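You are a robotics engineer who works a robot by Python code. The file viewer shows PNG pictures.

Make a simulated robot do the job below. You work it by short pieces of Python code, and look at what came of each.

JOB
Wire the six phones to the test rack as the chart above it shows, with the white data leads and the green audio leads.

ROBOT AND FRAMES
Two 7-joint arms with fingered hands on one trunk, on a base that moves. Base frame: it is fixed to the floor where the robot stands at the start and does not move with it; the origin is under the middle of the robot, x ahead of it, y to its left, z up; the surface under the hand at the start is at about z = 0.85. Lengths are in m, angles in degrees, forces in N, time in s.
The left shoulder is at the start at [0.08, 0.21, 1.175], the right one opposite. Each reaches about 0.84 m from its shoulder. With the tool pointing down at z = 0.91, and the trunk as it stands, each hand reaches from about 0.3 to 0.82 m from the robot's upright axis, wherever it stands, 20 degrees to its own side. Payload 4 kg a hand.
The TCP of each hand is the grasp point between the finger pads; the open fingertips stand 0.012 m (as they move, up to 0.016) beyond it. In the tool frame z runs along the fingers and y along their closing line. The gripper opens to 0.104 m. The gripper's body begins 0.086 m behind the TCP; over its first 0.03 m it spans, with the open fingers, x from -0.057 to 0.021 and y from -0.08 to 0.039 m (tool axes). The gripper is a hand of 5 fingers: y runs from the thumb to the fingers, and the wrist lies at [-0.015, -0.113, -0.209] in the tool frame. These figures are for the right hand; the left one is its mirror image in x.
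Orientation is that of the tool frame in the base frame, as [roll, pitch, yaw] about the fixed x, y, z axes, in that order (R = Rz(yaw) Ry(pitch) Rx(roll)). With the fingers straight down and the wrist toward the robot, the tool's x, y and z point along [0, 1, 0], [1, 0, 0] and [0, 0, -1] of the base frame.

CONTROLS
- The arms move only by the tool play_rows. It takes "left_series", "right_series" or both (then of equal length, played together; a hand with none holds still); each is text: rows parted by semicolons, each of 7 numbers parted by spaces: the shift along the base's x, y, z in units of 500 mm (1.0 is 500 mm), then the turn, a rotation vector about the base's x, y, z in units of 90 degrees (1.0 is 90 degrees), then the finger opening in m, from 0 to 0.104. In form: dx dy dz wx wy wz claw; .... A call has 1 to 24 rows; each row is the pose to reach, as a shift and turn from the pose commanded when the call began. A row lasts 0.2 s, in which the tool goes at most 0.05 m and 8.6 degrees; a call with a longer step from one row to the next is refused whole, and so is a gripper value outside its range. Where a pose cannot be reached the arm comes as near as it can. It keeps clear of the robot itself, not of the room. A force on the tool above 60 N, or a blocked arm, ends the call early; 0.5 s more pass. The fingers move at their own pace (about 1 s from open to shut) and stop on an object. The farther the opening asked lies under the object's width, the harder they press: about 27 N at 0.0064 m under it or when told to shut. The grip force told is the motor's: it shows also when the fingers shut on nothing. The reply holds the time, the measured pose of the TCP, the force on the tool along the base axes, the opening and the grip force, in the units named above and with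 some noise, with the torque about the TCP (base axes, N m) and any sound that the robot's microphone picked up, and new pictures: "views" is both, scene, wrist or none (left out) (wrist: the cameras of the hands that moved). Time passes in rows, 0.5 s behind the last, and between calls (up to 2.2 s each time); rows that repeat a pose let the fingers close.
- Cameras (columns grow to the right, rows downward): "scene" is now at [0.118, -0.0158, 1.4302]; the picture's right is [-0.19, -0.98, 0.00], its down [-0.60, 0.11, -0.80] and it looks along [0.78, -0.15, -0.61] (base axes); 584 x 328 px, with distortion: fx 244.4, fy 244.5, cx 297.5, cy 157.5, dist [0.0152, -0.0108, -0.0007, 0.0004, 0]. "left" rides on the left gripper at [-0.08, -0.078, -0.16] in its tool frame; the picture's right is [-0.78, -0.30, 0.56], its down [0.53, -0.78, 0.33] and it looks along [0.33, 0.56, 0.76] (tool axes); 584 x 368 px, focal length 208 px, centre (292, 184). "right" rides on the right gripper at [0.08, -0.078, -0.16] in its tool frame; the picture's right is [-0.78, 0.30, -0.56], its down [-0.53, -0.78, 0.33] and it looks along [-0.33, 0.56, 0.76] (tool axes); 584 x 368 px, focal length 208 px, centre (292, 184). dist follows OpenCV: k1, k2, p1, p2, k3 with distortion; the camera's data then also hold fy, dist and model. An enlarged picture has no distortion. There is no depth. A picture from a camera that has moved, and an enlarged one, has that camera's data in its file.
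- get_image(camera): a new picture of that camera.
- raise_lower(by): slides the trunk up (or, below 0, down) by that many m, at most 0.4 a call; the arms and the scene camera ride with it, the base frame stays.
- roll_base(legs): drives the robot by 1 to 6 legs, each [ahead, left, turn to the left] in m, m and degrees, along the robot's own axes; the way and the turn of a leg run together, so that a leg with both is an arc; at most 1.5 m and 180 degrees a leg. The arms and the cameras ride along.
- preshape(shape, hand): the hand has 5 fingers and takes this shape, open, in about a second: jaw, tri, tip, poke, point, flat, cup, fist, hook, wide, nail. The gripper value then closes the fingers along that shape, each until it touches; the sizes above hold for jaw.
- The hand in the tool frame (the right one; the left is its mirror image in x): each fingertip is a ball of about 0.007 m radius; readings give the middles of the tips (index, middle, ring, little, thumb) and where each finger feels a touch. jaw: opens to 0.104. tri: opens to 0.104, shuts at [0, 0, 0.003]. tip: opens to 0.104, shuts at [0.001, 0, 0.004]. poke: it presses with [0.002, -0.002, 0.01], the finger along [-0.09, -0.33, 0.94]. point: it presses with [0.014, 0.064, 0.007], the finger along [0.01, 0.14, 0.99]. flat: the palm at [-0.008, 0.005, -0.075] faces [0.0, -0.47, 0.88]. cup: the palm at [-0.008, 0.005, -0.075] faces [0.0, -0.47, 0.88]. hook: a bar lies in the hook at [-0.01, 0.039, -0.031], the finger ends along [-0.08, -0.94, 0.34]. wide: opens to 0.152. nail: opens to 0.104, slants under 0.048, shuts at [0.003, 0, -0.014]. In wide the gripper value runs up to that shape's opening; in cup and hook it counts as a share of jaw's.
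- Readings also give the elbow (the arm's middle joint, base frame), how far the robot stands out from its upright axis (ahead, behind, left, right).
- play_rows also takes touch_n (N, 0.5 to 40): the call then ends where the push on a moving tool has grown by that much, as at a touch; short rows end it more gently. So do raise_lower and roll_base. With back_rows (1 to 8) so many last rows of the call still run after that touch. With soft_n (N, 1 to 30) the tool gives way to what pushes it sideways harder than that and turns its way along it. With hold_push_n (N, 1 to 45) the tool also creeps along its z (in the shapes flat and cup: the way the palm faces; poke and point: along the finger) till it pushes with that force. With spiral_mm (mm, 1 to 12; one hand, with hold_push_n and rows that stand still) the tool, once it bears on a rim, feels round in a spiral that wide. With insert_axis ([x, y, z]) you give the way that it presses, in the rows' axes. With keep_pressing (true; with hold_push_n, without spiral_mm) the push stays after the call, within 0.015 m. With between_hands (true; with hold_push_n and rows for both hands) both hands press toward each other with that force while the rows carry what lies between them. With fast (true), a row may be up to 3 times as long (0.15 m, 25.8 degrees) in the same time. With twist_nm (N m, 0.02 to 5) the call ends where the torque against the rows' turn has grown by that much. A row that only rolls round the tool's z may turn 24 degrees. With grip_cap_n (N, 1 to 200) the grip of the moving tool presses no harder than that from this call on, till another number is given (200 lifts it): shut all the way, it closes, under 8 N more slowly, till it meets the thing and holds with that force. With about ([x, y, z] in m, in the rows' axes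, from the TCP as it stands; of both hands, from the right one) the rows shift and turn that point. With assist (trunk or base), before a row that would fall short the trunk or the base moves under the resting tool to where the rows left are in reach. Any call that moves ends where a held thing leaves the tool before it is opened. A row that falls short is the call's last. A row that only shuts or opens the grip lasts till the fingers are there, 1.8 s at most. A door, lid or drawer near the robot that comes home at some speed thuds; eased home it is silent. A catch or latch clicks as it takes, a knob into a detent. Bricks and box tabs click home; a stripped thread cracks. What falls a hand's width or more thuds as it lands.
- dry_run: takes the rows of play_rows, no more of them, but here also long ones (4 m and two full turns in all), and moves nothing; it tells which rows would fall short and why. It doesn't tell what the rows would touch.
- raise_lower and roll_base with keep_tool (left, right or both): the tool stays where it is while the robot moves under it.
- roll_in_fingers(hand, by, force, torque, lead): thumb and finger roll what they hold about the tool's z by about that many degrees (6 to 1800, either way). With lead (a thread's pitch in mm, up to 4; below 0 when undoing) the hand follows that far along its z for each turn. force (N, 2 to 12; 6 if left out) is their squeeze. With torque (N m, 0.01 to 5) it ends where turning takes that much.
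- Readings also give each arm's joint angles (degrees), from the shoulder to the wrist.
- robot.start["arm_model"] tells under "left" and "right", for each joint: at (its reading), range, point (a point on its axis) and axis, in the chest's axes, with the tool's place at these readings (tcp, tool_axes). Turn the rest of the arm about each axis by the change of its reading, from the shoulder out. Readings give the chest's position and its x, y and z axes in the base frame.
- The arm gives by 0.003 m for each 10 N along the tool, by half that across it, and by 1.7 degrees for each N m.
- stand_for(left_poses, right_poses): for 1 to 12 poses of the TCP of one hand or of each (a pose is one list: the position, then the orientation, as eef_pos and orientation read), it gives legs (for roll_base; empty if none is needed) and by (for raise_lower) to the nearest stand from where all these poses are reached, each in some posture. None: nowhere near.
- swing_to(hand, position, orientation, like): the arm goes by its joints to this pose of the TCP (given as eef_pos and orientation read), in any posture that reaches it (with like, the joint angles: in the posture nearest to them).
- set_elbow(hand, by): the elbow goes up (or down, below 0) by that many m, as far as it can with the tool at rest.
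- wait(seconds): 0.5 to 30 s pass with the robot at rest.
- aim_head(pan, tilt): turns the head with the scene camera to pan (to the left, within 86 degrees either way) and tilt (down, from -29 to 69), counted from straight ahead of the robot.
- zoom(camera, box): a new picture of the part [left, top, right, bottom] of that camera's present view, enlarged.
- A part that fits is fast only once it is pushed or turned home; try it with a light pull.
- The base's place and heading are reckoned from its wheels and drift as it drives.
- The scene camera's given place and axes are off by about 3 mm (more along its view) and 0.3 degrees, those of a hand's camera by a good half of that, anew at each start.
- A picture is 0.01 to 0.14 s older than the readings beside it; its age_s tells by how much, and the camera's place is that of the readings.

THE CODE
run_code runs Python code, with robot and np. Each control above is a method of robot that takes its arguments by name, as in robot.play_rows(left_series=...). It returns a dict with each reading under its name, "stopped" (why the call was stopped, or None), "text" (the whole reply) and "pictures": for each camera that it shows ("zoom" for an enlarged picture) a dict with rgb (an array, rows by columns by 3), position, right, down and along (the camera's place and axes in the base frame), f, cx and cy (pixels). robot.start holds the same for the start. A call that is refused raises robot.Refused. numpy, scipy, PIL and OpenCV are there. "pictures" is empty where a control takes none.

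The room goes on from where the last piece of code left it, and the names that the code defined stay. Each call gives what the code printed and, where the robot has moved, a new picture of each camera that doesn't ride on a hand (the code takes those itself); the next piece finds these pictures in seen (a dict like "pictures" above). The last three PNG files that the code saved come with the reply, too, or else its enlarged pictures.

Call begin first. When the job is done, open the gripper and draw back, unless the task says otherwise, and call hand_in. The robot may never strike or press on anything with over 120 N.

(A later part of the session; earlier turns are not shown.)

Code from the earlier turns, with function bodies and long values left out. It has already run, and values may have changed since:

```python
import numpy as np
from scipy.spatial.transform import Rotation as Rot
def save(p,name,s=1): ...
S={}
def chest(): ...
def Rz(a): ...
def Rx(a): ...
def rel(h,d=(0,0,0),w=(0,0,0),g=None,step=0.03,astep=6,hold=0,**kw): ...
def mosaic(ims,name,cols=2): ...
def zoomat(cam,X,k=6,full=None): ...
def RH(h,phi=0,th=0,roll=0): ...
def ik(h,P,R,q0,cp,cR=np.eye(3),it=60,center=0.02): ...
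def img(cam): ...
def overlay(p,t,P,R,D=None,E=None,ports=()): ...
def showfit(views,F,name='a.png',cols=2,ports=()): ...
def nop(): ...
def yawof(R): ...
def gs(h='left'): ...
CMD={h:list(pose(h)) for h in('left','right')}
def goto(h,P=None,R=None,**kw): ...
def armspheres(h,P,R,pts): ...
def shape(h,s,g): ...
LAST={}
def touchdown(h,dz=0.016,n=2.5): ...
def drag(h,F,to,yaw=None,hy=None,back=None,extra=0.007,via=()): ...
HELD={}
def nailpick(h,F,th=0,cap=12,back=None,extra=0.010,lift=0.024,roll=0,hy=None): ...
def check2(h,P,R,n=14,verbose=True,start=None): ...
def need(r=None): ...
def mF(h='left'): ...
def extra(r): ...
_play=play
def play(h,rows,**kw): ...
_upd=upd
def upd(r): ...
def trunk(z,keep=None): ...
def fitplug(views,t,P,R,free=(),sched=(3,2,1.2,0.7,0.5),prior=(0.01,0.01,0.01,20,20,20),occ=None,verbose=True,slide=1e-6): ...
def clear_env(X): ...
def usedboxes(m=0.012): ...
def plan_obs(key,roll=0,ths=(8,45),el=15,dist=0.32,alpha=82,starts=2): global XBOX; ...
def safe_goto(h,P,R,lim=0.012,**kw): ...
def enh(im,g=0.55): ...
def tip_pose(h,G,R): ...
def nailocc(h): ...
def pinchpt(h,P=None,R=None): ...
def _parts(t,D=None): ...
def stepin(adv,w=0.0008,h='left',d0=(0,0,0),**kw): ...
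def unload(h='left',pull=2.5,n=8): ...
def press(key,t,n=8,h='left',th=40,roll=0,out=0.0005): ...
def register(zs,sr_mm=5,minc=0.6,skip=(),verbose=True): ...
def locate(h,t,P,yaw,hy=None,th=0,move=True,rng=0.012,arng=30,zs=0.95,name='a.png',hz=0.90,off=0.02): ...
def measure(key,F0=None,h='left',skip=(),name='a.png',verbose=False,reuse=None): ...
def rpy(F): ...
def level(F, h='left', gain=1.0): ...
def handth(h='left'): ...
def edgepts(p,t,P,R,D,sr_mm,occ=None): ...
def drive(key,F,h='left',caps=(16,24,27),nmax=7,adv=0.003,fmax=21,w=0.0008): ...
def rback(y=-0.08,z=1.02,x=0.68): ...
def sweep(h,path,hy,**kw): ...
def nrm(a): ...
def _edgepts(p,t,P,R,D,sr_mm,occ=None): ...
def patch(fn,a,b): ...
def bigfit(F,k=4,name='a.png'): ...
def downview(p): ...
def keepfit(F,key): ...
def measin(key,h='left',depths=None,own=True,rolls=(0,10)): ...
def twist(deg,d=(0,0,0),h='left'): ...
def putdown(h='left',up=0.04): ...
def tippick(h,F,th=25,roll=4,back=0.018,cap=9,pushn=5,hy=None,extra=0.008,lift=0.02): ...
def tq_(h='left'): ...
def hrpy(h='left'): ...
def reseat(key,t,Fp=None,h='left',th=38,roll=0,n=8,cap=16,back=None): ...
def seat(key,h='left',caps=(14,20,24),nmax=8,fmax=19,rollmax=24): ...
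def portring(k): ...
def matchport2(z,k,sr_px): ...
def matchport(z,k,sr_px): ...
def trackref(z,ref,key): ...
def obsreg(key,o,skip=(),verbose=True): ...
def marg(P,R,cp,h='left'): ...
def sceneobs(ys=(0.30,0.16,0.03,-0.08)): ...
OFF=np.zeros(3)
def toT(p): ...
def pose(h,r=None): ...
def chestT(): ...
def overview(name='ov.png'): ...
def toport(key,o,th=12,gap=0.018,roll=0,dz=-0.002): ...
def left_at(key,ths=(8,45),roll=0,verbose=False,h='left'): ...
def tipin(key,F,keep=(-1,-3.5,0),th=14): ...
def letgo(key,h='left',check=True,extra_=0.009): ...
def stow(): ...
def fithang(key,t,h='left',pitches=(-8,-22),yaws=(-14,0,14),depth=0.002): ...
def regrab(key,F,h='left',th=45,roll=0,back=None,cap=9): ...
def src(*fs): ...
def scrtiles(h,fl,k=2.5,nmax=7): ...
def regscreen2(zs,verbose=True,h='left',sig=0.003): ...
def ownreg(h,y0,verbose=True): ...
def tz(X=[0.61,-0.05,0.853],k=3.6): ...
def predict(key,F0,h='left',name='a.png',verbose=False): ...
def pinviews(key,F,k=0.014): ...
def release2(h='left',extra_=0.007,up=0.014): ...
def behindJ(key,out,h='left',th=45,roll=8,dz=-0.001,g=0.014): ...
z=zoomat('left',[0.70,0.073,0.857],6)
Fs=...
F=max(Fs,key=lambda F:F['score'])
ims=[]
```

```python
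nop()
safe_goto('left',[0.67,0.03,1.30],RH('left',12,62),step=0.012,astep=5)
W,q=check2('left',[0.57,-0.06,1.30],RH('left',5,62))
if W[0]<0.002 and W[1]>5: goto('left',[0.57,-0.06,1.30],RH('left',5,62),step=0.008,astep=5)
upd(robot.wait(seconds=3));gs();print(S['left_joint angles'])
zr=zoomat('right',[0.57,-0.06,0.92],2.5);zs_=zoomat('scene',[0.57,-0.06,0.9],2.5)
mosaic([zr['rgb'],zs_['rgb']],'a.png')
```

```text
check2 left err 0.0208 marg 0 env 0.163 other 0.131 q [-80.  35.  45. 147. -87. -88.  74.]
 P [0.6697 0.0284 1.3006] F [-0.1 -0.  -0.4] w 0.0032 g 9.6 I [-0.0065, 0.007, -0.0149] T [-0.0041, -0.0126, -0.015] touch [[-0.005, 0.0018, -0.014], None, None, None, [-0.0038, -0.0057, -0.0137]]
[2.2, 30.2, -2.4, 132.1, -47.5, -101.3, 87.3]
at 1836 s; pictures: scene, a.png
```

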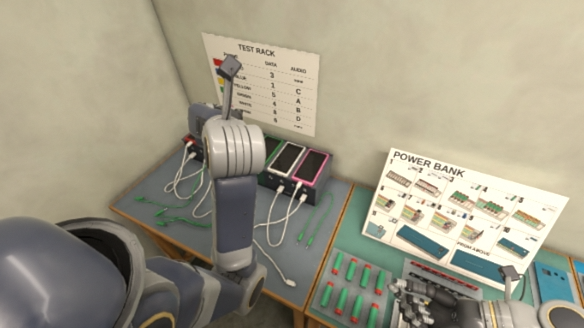

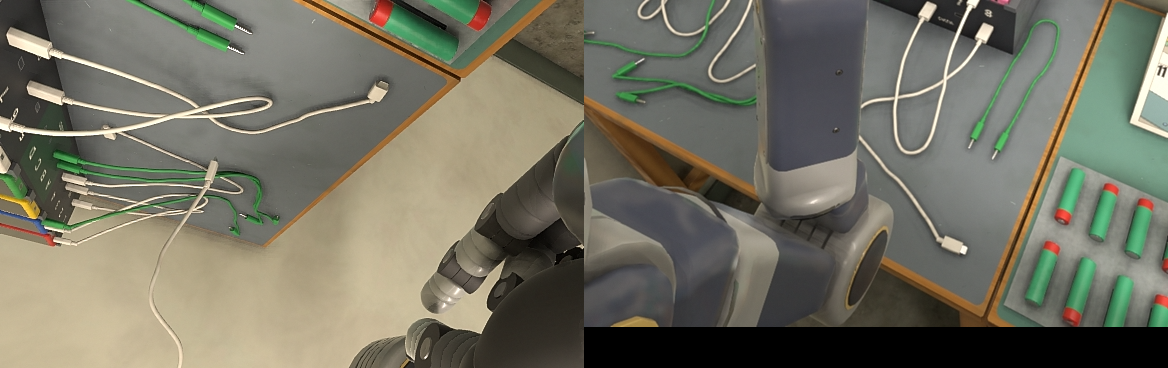

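```python
nop()
for P in([0.58,-0.07,1.29],[0.60,-0.06,1.29]):
    for hy,th,ro in((-60,62,0),(-80,70,0),(-40,80,0),(40,70,0),(-100,75,0)):
        W,q=check2('left',P,RH('left',hy,th,ro),verbose=False);print(P,hy,th,np.round(W,3),q.round())
def tri_px(p1,u1,p2,u2):
    A=np.zeros((3,3));b=np.zeros(3)
    for p,u in((p1,u1),(p2,u2)):
        d=p['along']+p['right']*(u[0]-p['cx'])/p['f']+p['down']*(u[1]-p['cy'])/p['f'];d/=np.linalg.norm(d);M=np.eye(3)-np.outer(d,d);A+=M;b+=M@p['position']
    return np.linalg.solve(A,b)
d=zr['along']+zr['right']*(214-zr['cx'])/zr['f']+zr['down']*(158-zr['cy'])/zr['f']
for y in(0.0,0.03,0.06): print(zr['position']+d*(y-zr['position'][1])/d[1])
```

```text
[0.58, -0.07, 1.29] -60 62 [0.    0.217 0.165 0.168] [  76.   26.  -16.  136.   77. -102.   55.]
[0.58, -0.07, 1.29] -80 70 [0.    2.605 0.171 0.211] [  78.   29.  -21.  119.   95. -100.   42.]
[0.58, -0.07, 1.29] -40 80 [0.043 0.    0.167 0.21 ] [ -4. -21.  61. 147.  69. -63.  55.]
[0.58, -0.07, 1.29] 40 70 [ 0.    15.092  0.163  0.152] [ -78.   35.   47.  121. -115.  -98.  118.]
[0.58, -0.07, 1.29] -100 75 [0.    4.331 0.175 0.22 ] [  79.   38.  -34.  102.  111. -101.   31.]
[0.6, -0.06, 1.29] -60 62 [0.    2.357 0.166 0.172] [ 73.  28. -17. 133.  74. -99.  54.]
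[0.6, -0.06, 1.29] -80 70 [0.    4.155 0.171 0.211] [ 76.  31. -23. 115.  94. -98.  40.]
[0.6, -0.06, 1.29] -40 80 [0.02  0.    0.167 0.209] [ -4.  -9.  59. 145.  63. -72.  54.]
[0.6, -0.06, 1.29] 40 70 [ 0.    15.523  0.163  0.148] [ -75.   37.   48.  119. -113.  -94.  119.]
[0.6, -0.06, 1.29] -100 75 [0.    5.475 0.176 0.22 ] [ 77.  41. -35.  97. 111. -99.  29.]
[0.6451 0.     0.8988]
[0.6451 0.03   0.8876]
[0.645  0.06   0.8764]
at 1836 s; pictures: none, as the robot has not moved
```

```python
nop()
cp,cR=chestT()
for zc in(1.16,1.22,1.28):
    for P in([0.565,-0.05,1.28],[0.565,-0.09,1.28]):
        for hy,th in((0,70),(-30,70),(-60,70),(20,75)):
            q=np.array(S['left_joint angles']);P0,R0=CMD['left'];R=RH('left',hy,th);w=Rot.from_matrix(R@R0.T).as_rotvec();mm=99;ee=0
            for s in np.linspace(0,1,5)[1:]: q,e,m,pts=ik('left',P0,R0,q,np.r_[cp[:2],cp[2]+(zc-cp[2])*s],cR,it=20);mm=min(mm,m);ee=max(ee,e)
            for s in np.linspace(0,1,7)[1:]: q,e,m,pts=ik('left',P0+(np.array(P)-P0)*s,Rot.from_rotvec(w*s).as_matrix()@R0,q,np.r_[cp[:2],zc],cR,it=20);mm=min(mm,m);ee=max(ee,e)
            print(zc,P,hy,th,round(ee,3),round(mm),q.round())
```

```text
1.16 [0.565, -0.05, 1.28] 0 70 0.0 12 [ -66.   93.   14.  135. -101.  -81.   34.]
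1.16 [0.565, -0.05, 1.28] -30 70 0.007 0 [ -49.  124.   25.  134.  -84. -106.   -9.]
1.16 [0.565, -0.05, 1.28] -60 70 0.159 0 [ -14.  124.   60.  118.  -87. -115.  -39.]
1.16 [0.565, -0.05, 1.28] 20 75 0.0 15 [ -61.   74.   14.  129. -113.  -80.   66.]
1.16 [0.565, -0.09, 1.28] 0 70 0.0 15 [ -71.   85.   11.  132. -107.  -84.   45.]
1.16 [0.565, -0.09, 1.28] -30 70 0.0 5 [-69. 119.  16. 137. -91. -94.  -0.]
1.16 [0.565, -0.09, 1.28] -60 70 0.12 0 [ -31.  124.   49.  124.  -85. -115.  -33.]
1.16 [0.565, -0.09, 1.28] 20 75 0.0 15 [ -65.   70.   11.  125. -118.  -86.   73.]
1.22 [0.565, -0.05, 1.28] 0 70 0.0 2 [-69.  81.  21. 145. -97. -78.  37.]
1.22 [0.565, -0.05, 1.28] -30 70 0.001 0 [ -44.  124.   36.  145.  -79. -106.  -21.]
1.22 [0.565, -0.05, 1.28] -60 70 0.143 0 [  -7.  124.   72.  126.  -88. -115.  -52.]
1.22 [0.565, -0.05, 1.28] 20 75 0.0 10 [ -67.   58.   22.  137. -111.  -80.   75.]
1.22 [0.565, -0.09, 1.28] 0 70 0.0 5 [ -74.   70.   16.  142. -104.  -83.   51.]
1.22 [0.565, -0.09, 1.28] -30 70 0.004 0 [-66. 116.  23. 147. -85. -94.  -9.]
1.22 [0.565, -0.09, 1.28] -60 70 0.119 0 [ -22.  124.   62.  132.  -86. -115.  -47.]
1.22 [0.565, -0.09, 1.28] 20 75 0.0 15 [ -70.   55.   18.  132. -117.  -87.   83.]
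1.28 [0.565, -0.05, 1.28] 0 70 0.049 0 [-74.  59.  34. 147. -87. -77.  51.]
1.28 [0.565, -0.05, 1.28] -30 70 0.029 0 [ -31.  121.   58.  147.  -65. -110.  -35.]
1.28 [0.565, -0.05, 1.28] -60 70 0.105 0 [   1.  124.   90.  131.  -84. -115.  -65.]
1.28 [0.565, -0.05, 1.28] 20 75 0.0 5 [ -73.   39.   32.  142. -106.  -84.   90.]
1.28 [0.565, -0.09, 1.28] 0 70 0.017 0 [-78.  48.  25. 147. -98. -85.  66.]
1.28 [0.565, -0.09, 1.28] -30 70 0.061 0 [-59. 112.  41. 147. -69. -97. -19.]
1.28 [0.565, -0.09, 1.28] -60 70 0.098 0 [ -11.  124.   82.  138.  -83. -115.  -62.]
1.28 [0.565, -0.09, 1.28] 20 75 0.0 10 [ -76.   37.   26.  136. -113.  -92.   95.]
at 1836 s; pictures: none, as the robot has not moved
```

```python
nop();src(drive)
cp,cR=chestT()
for P in([0.565,-0.06,1.28],[0.565,-0.09,1.28]):
    q=np.array(S['left_joint angles']);P0,R0=CMD['left'];R=RH('left',8,60);w=Rot.from_matrix(R@R0.T).as_rotvec();mm=99;ee=0;P0=P0-[0.11,0,0]
    for s in np.linspace(0,1,7)[1:]: q,e,m,pts=ik('left',P0+(np.array(P)-P0)*s,Rot.from_rotvec(w*s).as_matrix()@R0,q,cp-[0.11,0,0],cR,it=20);mm=min(mm,m);ee=max(ee,e)
    print(P,round(ee,3),round(mm),q.round())
save(img('right')['rgb'],'a.png');print({k:v for k,v in S.items() if 'base' in k or 'stand' in k})
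```

```text
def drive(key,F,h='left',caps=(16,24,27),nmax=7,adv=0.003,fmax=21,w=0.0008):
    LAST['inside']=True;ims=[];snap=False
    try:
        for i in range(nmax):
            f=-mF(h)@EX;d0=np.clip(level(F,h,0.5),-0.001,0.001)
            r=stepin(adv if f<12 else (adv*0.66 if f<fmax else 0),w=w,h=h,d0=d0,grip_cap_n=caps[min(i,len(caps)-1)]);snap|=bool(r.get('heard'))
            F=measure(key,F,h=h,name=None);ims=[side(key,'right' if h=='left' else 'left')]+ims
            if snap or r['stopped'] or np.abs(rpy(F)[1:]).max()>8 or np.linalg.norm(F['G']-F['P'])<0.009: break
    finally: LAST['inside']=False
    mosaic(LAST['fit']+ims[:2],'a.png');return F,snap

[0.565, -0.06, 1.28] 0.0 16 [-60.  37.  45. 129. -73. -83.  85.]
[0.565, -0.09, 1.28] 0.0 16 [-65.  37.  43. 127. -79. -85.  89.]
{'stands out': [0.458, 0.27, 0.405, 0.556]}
at 1836 s; pictures: a.png
```

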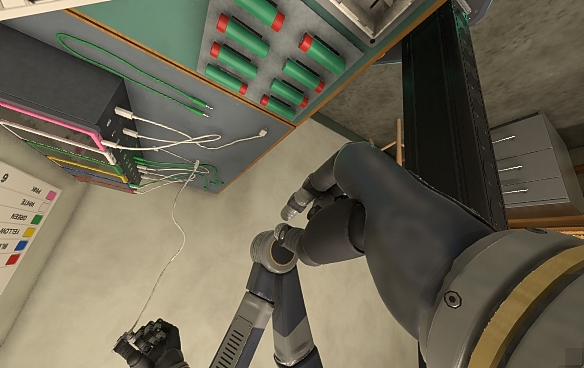

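```python
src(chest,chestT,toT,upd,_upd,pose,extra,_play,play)
print(chestT()[1].round(3),OFF,list(S.keys()))
```

```text
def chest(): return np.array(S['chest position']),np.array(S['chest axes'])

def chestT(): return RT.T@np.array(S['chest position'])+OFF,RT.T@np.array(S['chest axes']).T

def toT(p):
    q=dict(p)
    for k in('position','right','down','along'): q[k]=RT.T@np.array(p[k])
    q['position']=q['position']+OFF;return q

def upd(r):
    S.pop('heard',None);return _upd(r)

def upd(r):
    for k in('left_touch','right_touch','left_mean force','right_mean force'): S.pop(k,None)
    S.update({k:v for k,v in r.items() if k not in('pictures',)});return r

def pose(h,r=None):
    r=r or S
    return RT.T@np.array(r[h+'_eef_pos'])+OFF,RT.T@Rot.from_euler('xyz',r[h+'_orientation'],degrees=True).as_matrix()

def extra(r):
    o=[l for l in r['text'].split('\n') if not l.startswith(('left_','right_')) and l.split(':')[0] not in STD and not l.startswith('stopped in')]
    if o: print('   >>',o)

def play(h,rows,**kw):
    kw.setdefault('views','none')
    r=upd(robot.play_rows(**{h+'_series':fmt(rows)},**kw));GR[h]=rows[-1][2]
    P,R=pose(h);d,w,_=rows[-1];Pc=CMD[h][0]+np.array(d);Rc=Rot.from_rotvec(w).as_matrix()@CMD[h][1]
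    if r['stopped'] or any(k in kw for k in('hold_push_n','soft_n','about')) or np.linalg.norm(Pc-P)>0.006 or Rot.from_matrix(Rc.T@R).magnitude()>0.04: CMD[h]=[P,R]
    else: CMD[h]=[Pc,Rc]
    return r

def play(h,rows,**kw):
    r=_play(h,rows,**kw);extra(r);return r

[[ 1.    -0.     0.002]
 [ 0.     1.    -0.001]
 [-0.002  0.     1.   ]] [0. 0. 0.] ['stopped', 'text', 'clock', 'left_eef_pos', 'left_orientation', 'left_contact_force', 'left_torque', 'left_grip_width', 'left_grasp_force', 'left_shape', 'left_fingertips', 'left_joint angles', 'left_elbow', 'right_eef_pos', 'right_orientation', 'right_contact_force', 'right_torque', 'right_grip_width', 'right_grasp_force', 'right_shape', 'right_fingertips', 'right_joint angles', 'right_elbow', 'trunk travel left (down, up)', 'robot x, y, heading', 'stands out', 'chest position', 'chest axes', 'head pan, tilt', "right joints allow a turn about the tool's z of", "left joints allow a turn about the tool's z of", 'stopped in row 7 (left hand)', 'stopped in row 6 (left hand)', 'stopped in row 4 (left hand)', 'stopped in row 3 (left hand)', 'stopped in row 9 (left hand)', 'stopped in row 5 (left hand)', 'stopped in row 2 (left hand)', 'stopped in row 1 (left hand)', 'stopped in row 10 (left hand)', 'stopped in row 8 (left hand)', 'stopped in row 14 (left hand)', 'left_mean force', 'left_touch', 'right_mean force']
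at 1836 s; pictures: none, as the robot has not moved
```

```python
nop();print(S['robot x, y, heading'])
def base(ahead,left,**kw):
    r=upd(robot.roll_base(legs=[[float(ahead),float(left),0.0]],**kw));extra(r);print('base',r['stopped'],S['robot x, y, heading'],chestT()[0].round(4))
    for h in CMD: CMD[h]=list(pose(h))
base(-0.10,0)
print(CMD['left'][0],CMD['right'][0])
P=[0.565,-0.06,1.295];W,q=check2('left',P,RH('left',8,62))
if W[0]<0.002 and W[1]>5: goto('left',P,RH('left',8,62),step=0.008,astep=5)
upd(robot.wait(seconds=3));gs();print(S['left_joint angles'])
zr=zoomat('right',[0.55,-0.06,0.92],2.5);zs_=zoomat('scene',[0.55,-0.06,0.9],2.5)
mosaic([zr['rgb'],zs_['rgb']],'a.png')
```

```text
[0.1046, -0.3848, -18.4]
base None [0.0061, -0.3528, -18.3] [ 0.1167 -0.3326  1.3637]
[0.5679 0.0268 1.3004] [ 0.4563 -0.402   1.0793]
check2 left err 0.0000 marg 15 env 0.212 other 0.123 q [-70.  45.  55. 131. -78. -74.  81.]
 P [ 0.5665 -0.0589  1.2953] F [-0.   0.  -0.3] w 0.0032 g 9.5 I [-0.0065, 0.007, -0.0149] T [-0.0041, -0.0126, -0.015] touch [[-0.0049, 0.0014, -0.0137], None, None, None, [-0.0034, -0.0052, -0.0142]]
[-12.7, 29.3, -9.5, 131.8, -61.8, -108.1, 93.0]
at 1844 s; pictures: scene, a.png
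```

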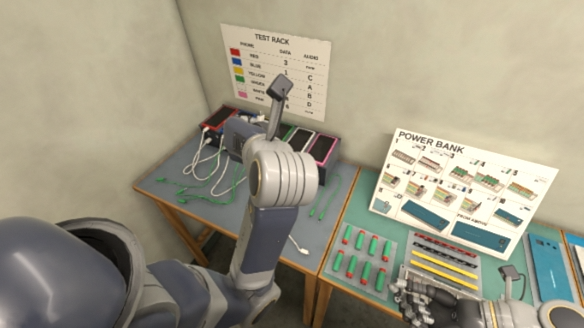

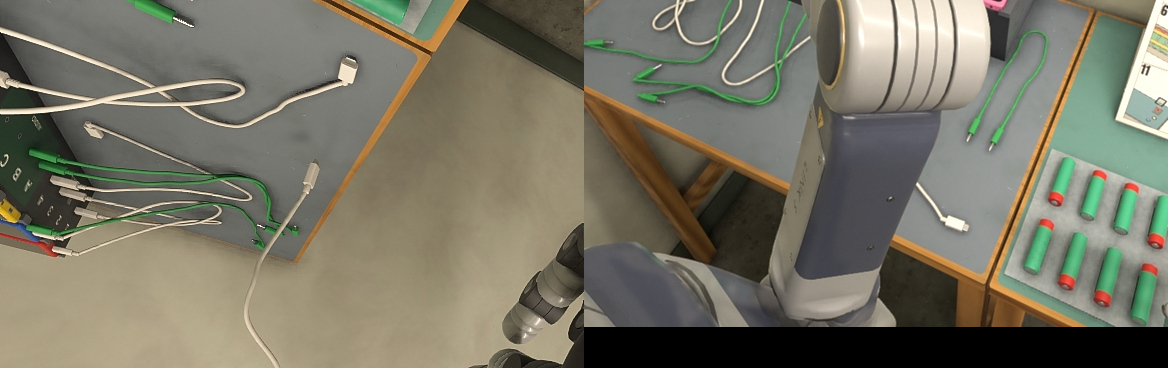

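```python
nop()
d=zr['along']+zr['right']*(316-zr['cx'])/zr['f']+zr['down']*(162-zr['cy'])/zr['f']
for y in(-0.09,-0.06,-0.03): print(zr['position']+d*(y-zr['position'][1])/d[1])
ims=[]
for P,R in(([0.57,-0.07,1.262],RH('left',8,60)),([0.575,0.03,1.215],RH('left',10,52)),([0.60,0.10,1.13],RH('left',12,40))):
    safe_goto('left',P,R,step=0.012,astep=5,hold=1);need();ims.append(zoomat('right',[0.55,-0.02,0.87],3)['rgb'])
ims.append(tz([0.56,0.0,0.86],3.5))
mosaic(ims,'a.png')
```

```text
[ 0.5373 -0.09    0.9031]
[ 0.5368 -0.06    0.89  ]
[ 0.5363 -0.03    0.8769]
at 1851 s; pictures: scene, a.png
```

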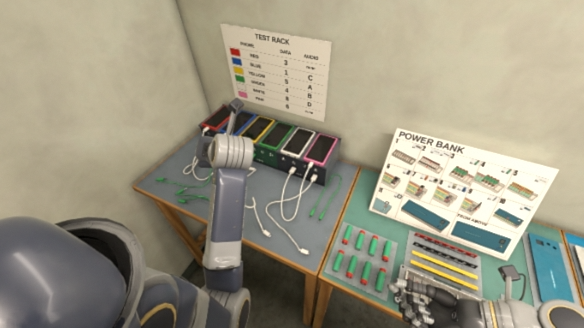

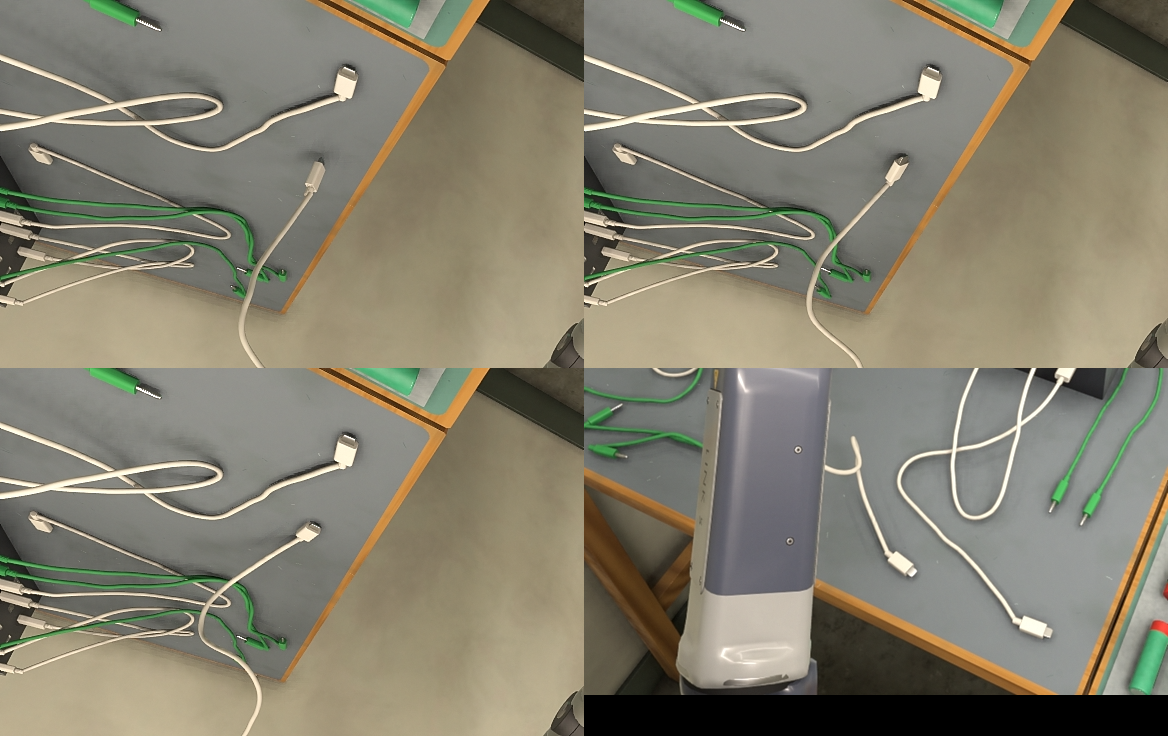

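```python
nop();ims=[]
for P,R in(([0.65,0.14,1.04],RH('left',12,28)),([0.71,0.12,0.96],RH('left',10,15)),([0.73,0.085,0.90],RH('left',5,3)),([0.725,0.075,0.868],RH('left',0,0))):
    safe_goto('left',P,R,step=0.012,astep=5,hold=1,lim=-0.02);need();ims.append(zoomat('right',[0.60,0.02,0.87],3)['rgb'])
ims.append(tz([0.58,0.02,0.86],3.5));ims.append(zoomat('left',pinchpt('left'),2)['rgb'])
mosaic(ims,'a.png')
```

```text
at 1860 s; pictures: scene, a.png
```

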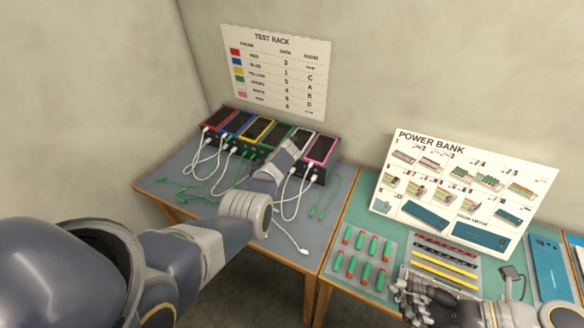

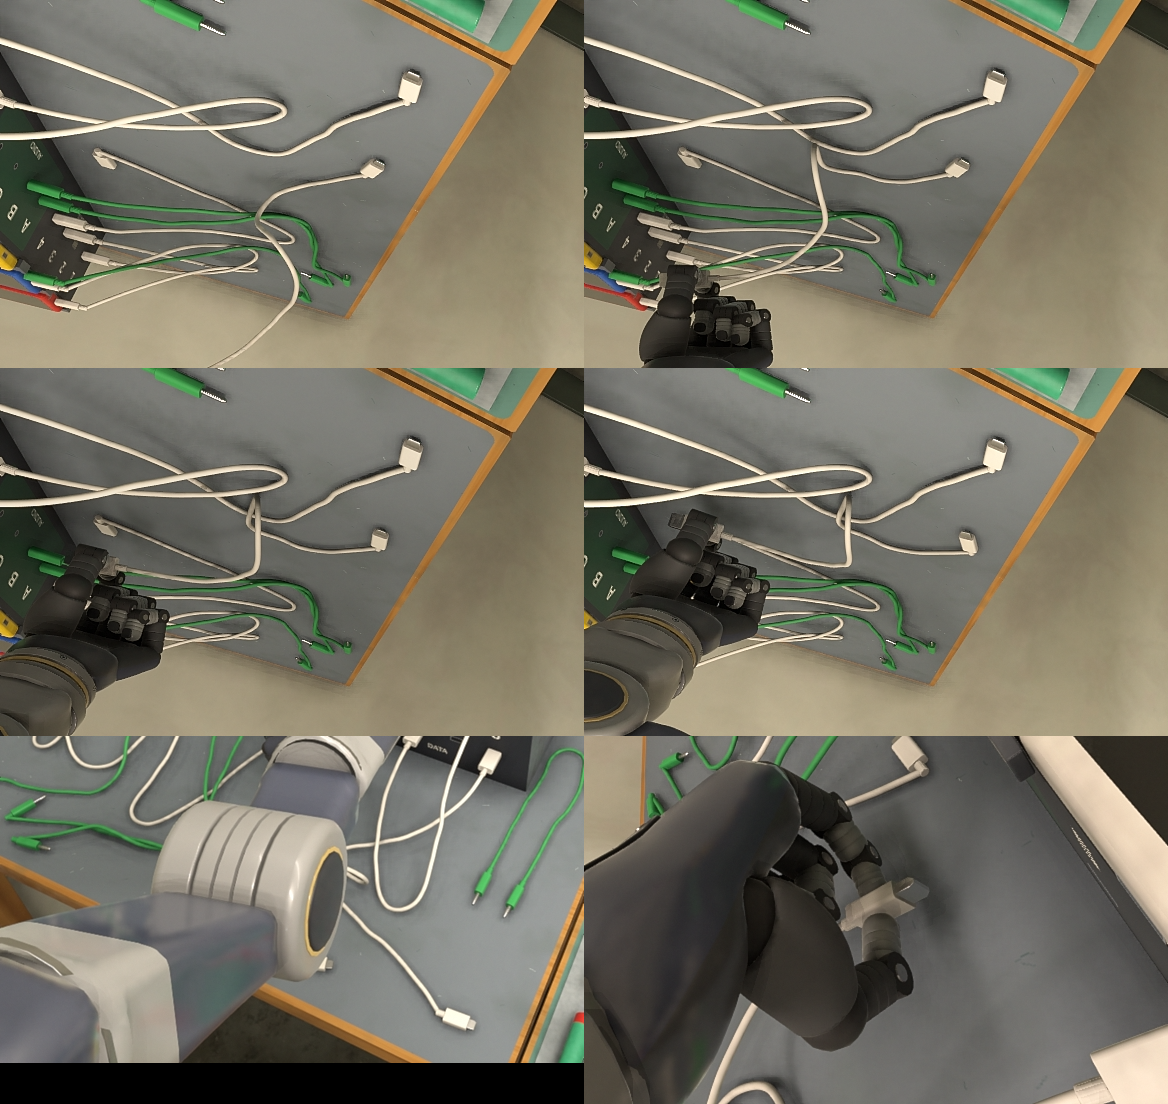

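```python
nop()
h='left';goto(h,np.r_[CMD[h][0][:2],0.856],step=0.01);z=touchdown(h,dz=0.016,n=1.5);print(z)
rel(h,g=0.03,hold=3);HELD.pop('left',None);rel('left',(0,0,0.012),step=0.006);rel('left',(-0.01,0,0.03),step=0.015,hold=2)
ims=[zoomat('left',[0.72,0.075,0.855],4)['rgb']]
rel('left',(-0.06,0,0.08),step=0.02)
base(0.10,0,keep_tool='left')
stow();overview();mosaic(ims+[tz([0.64,0.03,0.86],6)],'a.png')
```

```text
>> ['left hand out of reach, approached as far as the arm can: row 4 (row 4: joint 4 at its end (1 is at the shoulder); short by 0.003 m and 0.0 degrees)']
no touch
0.8509
base None [0.1006, -0.3806, -18.5] [ 0.2216 -0.3329  1.362 ]
at 1874 s; pictures: scene, ov.png, a.png
```

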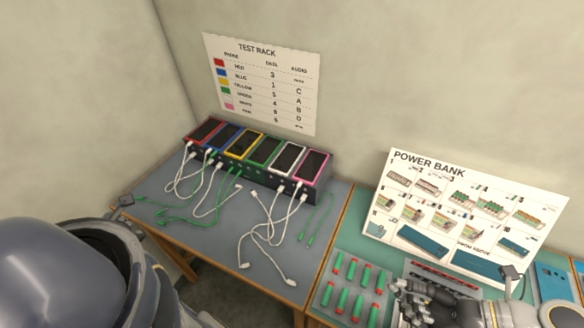

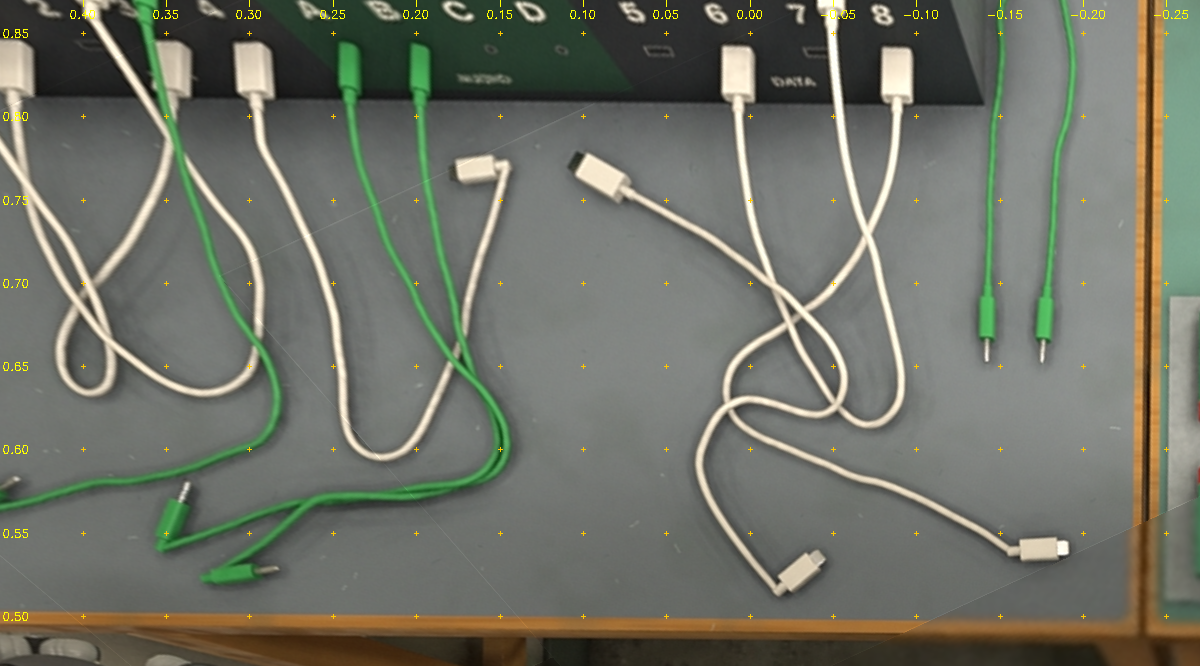

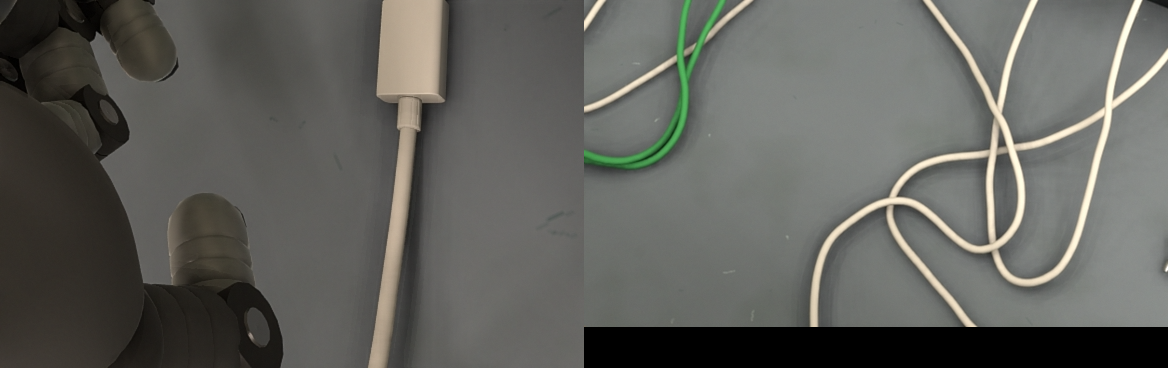

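```python
nop()
rel('left',g=0.008,grip_cap_n=4);shape('left','tip',0.001)
for hy,th in((-20,12),(-10,15)):
    R=RH('left',hy,th);P=np.array([0.756,0.048,0.864]);q,e,m,pts=ik('left',P,R,S['left_joint angles'],*chestT());sp=armspheres('left',P,R,pts);c=clear_env(sp[0]+[0,0,0.03])-sp[1];print(hy,th,e,m,c.min())
sweep('left',[(0.756,0.048),(0.70,0.06),(0.63,0.08)],-20,th=10,zs=0.97)
stow();overview()
```

```text
-20 12 2.463683152810384e-16 57.71731324611026 0.030043704798532477
-10 15 5.604504834029537e-16 54.54300559079386 0.030068148347421896
touch z 0.8618
 P [0.6297 0.079  0.8633] F [ 0.1 -0.5  0. ] w 0.0 g 3.5 I [-0.0016, 0.0066, 0.0053] T [0.0006, -0.0058, 0.0033] touch [None, None, None, None, None]
at 1902 s; pictures: scene, ov.png
```

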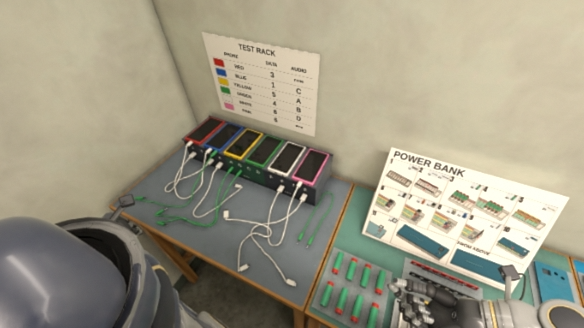

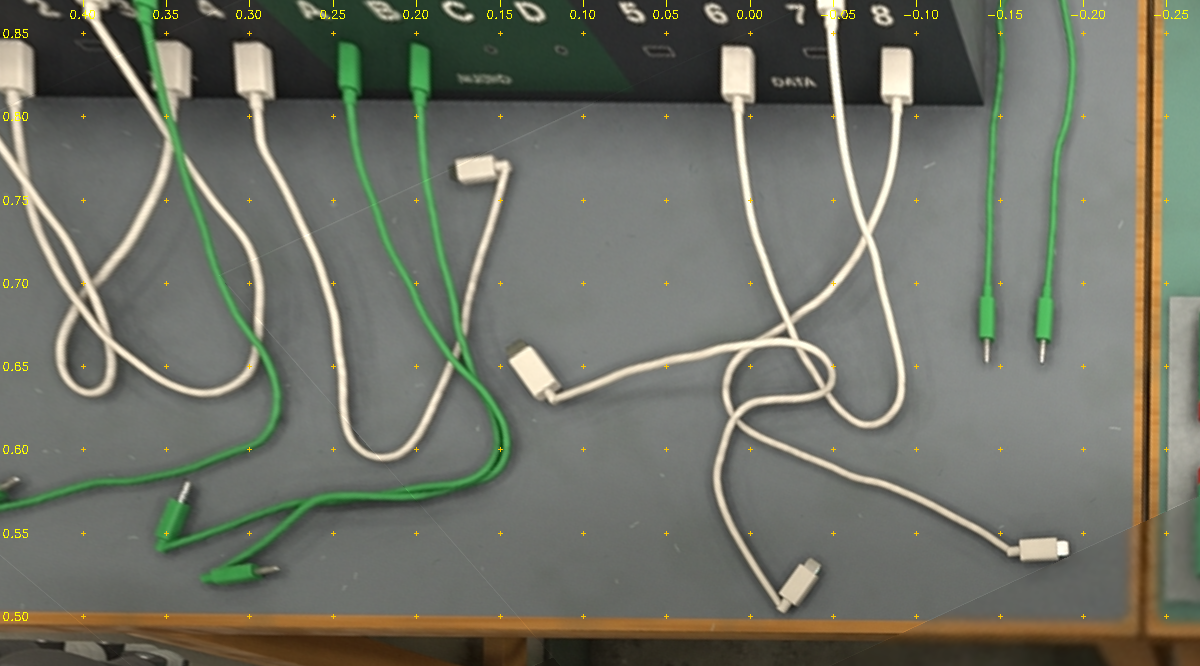

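```python
nop()
rel('left',g=0.024,grip_cap_n=4)
F=locate('left','A',[0.657,0.137],35,hy=22,zs=0.95)
ok=drag('left',F,[0.715,0.095],yaw=15,hy=min(F['yaw'],28),back=0.012,extra=0.007)
ims=list(LAST['loc'])
if ok:
    shape('left','nail',0.026)
    F=locate('left','A',[0.715,0.095],15,hy=10,zs=0.9)
mosaic(ims+LAST['loc'],'a.png')
```

```text
loc [0.6569 0.1398 0.8536] 35.4 [85, 85, 51, 37, 85] [-0.2 -0.9 35.4]
touch z 0.8628
STOP stopped in row 2 (left hand): the held thing left the tool; the commanded pose is now the measured one
 P [0.6455 0.1327 0.8623] F [0.2 0.7 1.6] w 0.0183 g 3.0 I [-0.0009, 0.0141, 0.0029] T [0.0005, -0.0134, 0.0029] touch [[-0.0009, 0.0083, 0.006], None, None, None, [0.0007, -0.0079, 0.0061]]
 P [0.7029 0.0923 0.862 ] F [0.6 0.8 2.2] w 0.0165 g 3.2 I [-0.0013, 0.0128, 0.0024] T [0.0005, -0.0134, 0.0029] touch [[-0.001, 0.008, 0.0063], None, None, None, [-0.0008, -0.0095, 0.0059]]
loc [0.7192 0.0943 0.8538] -12.4 [78, 78, 43, 45, 79] [ -3.7   1.1 -12.4]
at 1920 s; pictures: scene, a.png
```

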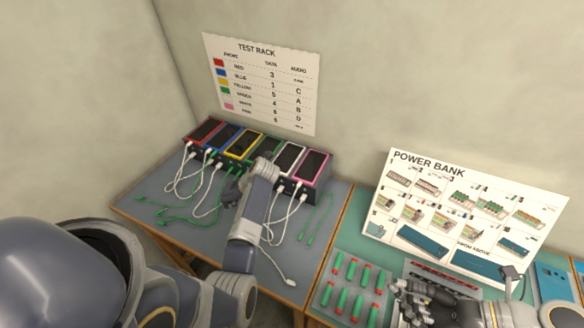

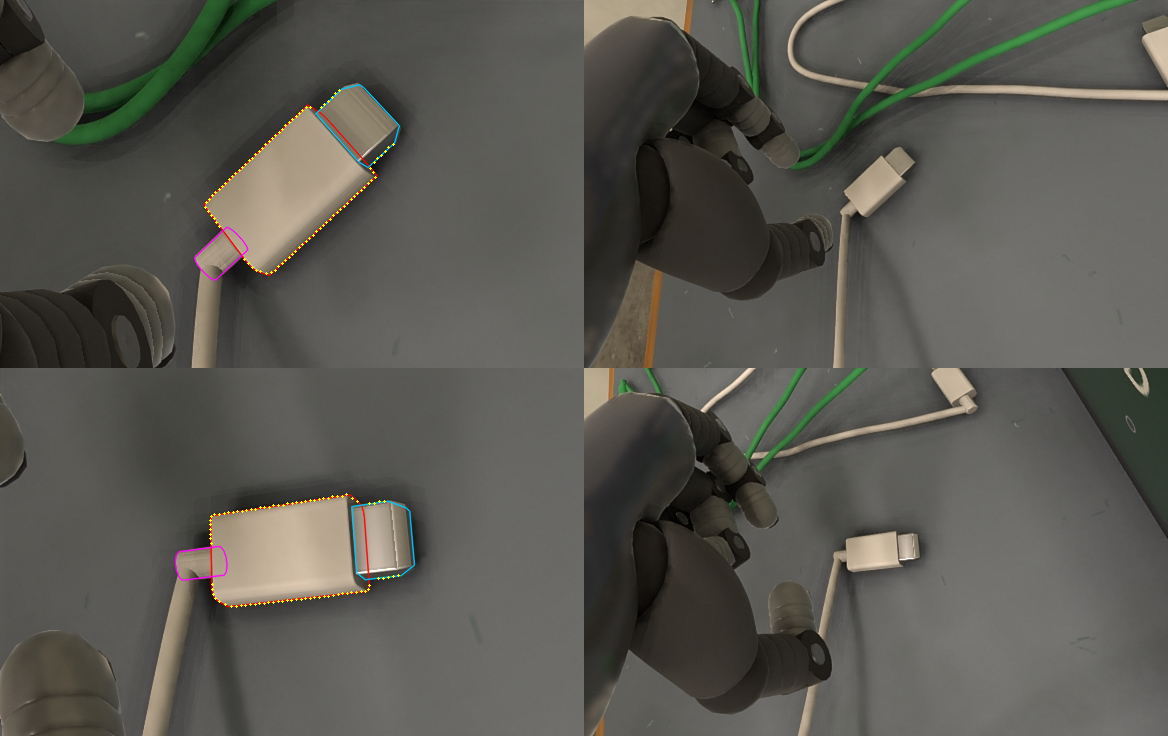

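```python
nop()
ok=nailpick('left',F,cap=8,back=0.0205,hy=F['yaw']+5)
ims=list(LAST['pk'])
if ok:
    safe_goto('left',[0.72,0.06,0.895],RH('left',-2,10),step=0.015,lim=-0.02)
    trunk(1.33,keep='both')
    o=plan_obs('5',roll=(0,-20),ths=(12,),el=15,dist=0.33,alpha=78,starts=4)
    ims+= [zoomat('left',pinchpt('left'),3)['rgb'],tz([0.60,0.0,0.86],3.5)]
mosaic(ims,'a.png')
```

```text
P [0.6966 0.0984 0.8435] F [-0.3  0.1  2.8] w 0.0269 g 0.0 I [-0.0026, 0.0201, -0.0148] T [-0.0022, -0.0208, -0.0153] touch [[-0.0058, 0.0162, -0.0064], None, None, None, None]
 P [0.6965 0.098  0.8436] F [-0.7  0.4  3.3] w 0.0118 g 5.3 I [-0.0031, 0.0118, -0.0141] T [-0.0031, -0.0136, -0.0163] touch [[-0.0023, 0.0114, -0.0107], None, None, None, [-0.0031, -0.009, -0.0126]]
 P [0.6959 0.0989 0.8668] F [-0.3 -0.1  0.8] w 0.0107 g 5.3 I [-0.0033, 0.0113, -0.0142] T [-0.0039, -0.0135, -0.0144] touch [[-0.0004, 0.0074, -0.0095], None, None, None, [-0.0011, -0.0076, -0.0092]]
 P [0.6959 0.0991 0.8668] F [-0.2  0.1  0.2] w 0.0102 g 8.3 I [-0.0031, 0.0107, -0.0137] T [-0.0039, -0.0135, -0.0144] touch [[-0.0002, 0.0067, -0.0105], None, None, None, [-0.0011, -0.0088, -0.009]]
cost 1.7 a 75 e 17 D 0.39 uv [143. 176.] cl 0.035 sl 0.047 m 60 cam [ 0.705 -0.325  1.013] P [ 0.632 -0.148  0.974] q [ 19.  41. -87.  75. -87.  39. -41.]
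at 1931 s; pictures: scene, a.png
```

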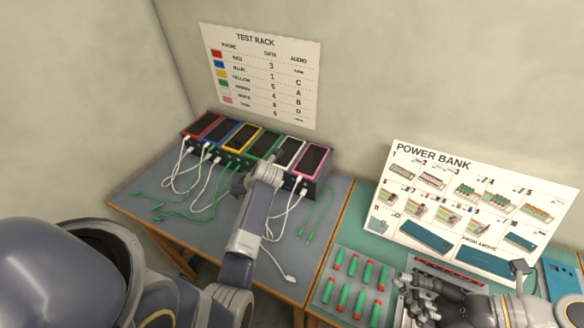

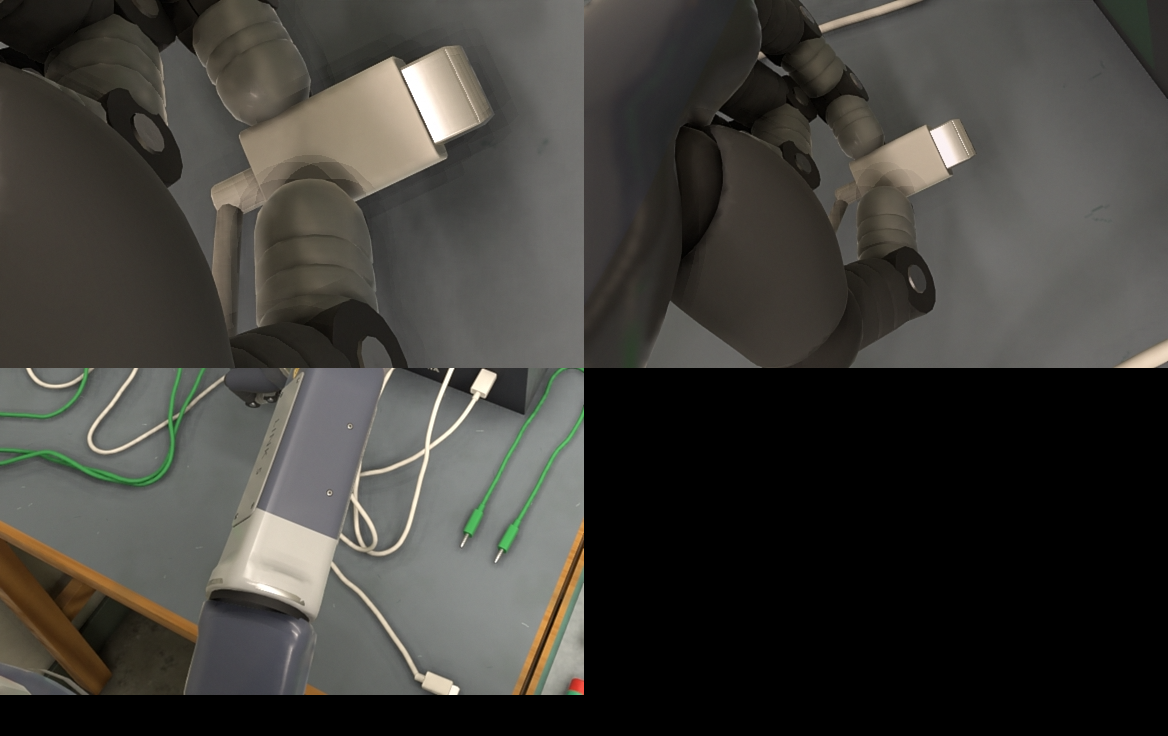

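```python
nop()
F=toport('5',o,th=12,gap=0.018,roll=-10,dz=-0.001)
showfit(F['views'],F,'a.png',ports=['5']);mosaic(LAST['fit'],'b.png');print(hrpy())
```

```text
P [0.7614 0.0325 0.8871] F [ 0.   0.2 -1. ] w 0.0097 g 7.2 I [-0.0026, 0.0125, -0.0125] T [-0.0018, -0.0149, -0.0149] touch [[-0.0008, 0.0071, -0.0106], None, None, None, [-0.002, -0.0095, -0.0092]]
reg [ 1.9 -0.3 -0.8 -0.5 -0.3 -0. ] C:0.12 D:0.13 5:0.23 C:0.21 D:0.12 5:0.21 7:0.06 whiteC:0.13 whiteJ:0.19 pinkJ:0.08
regscreen [-1.5 -4.2  0.8 -1.1  0.6 -1.3] [75, 37, 28, 60] [160, 160, 155] 0.16
  fit re 0 n [59, 75] [109, 102, 101] in 0.93 sl 0.8 pinch [-22.6  -2.5   1. ]  tip-port mm [-18.32  -4.14  -0.25] rpy [ 5.  -1.3 -1.8]
  fit re 0 n [59, 76] [109, 108, 108] in 0.92 sl 0.8 pinch [-22.6  -2.4   1. ]  tip-port mm [-18.32  -4.13  -0.24] rpy [ 5.1 -1.3 -1.7]
[-10.2 -11.8   1.5]
at 1936 s; pictures: scene, a.png, b.png
```

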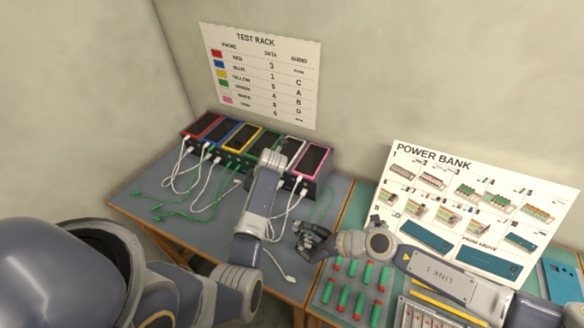

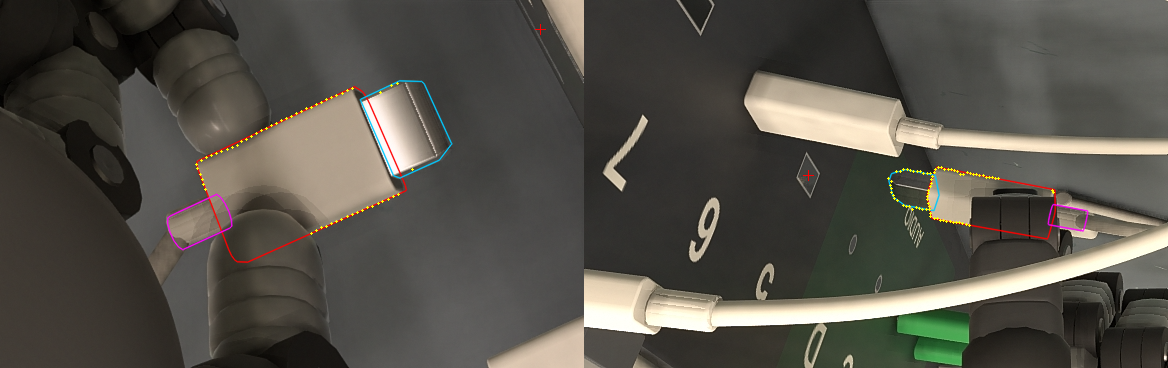

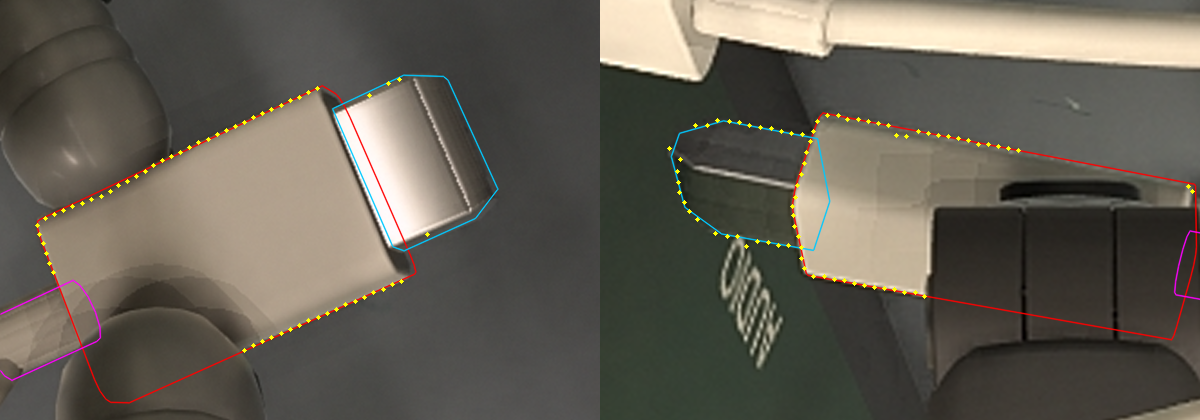

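```python
nop()
F=tipin('5',F)
```

```text
fit re 0 n [61, 73] [106, 106, 105] in 0.92 sl 1.0 pinch [-20.1  -2.   -0.3]  tip-port mm [-11.71   0.52  -0.53] rpy [-0.5 -2.9  0.7]
  fit re 0 n [61, 75] [109, 108, 108] in 0.96 sl 0.8 pinch [-21.6  -1.7  -0.9]  tip-port mm [-4.81  0.02 -0.63] rpy [-1.2 -3.4  0. ]
  fit re 1 n [61, 72] [109, 109, 109] in 0.96 sl 0.9 pinch [-21.3  -1.8  -1. ]  tip-port mm [-3.23 -0.39 -0.55] rpy [-1.2 -3.6  0.1]
 P [0.7777 0.0337 0.8856] F [-0.4  0.5  0.7] w 0.0098 g 8.1 I [-0.0026, 0.0125, -0.0125] T [-0.0018, -0.0149, -0.0149] touch [[-0.001, 0.0069, -0.0103], None, None, None, [-0.0016, -0.0091, -0.0091]]
[-17.2 -14.    3.8]
push stopped in row 7 (left hand): the force on the tool changed  [] P [0.783  0.035  0.8865] F [-1.9 -1.7  0.1] w 0.0093 g 7.8 I [-0.0027, 0.0119, -0.0146] T [-0.0018, -0.0149, -0.0149] touch [[-0.0019, 0.0064, -0.0111], None, None, None, [-0.0029, -0.0095, -0.0094]]
 P [0.783  0.035  0.8865] F [-1.9 -1.7  0.1] T [ 0.04 -0.02  0.04] w 0.0093 g 7.8 tI [-0.0019, 0.0064, -0.0111] tT [-0.0029, -0.0095, -0.0094] 
  in n [54, 65] [101, 101, 100] sl 1.2 pinch [-21.7  -2.5  -0.6]  tip-port mm [1.85 0.1  0.27] rpy [ 4.7 -0.7  0.8]
at 1941 s; pictures: scene, a.png
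```

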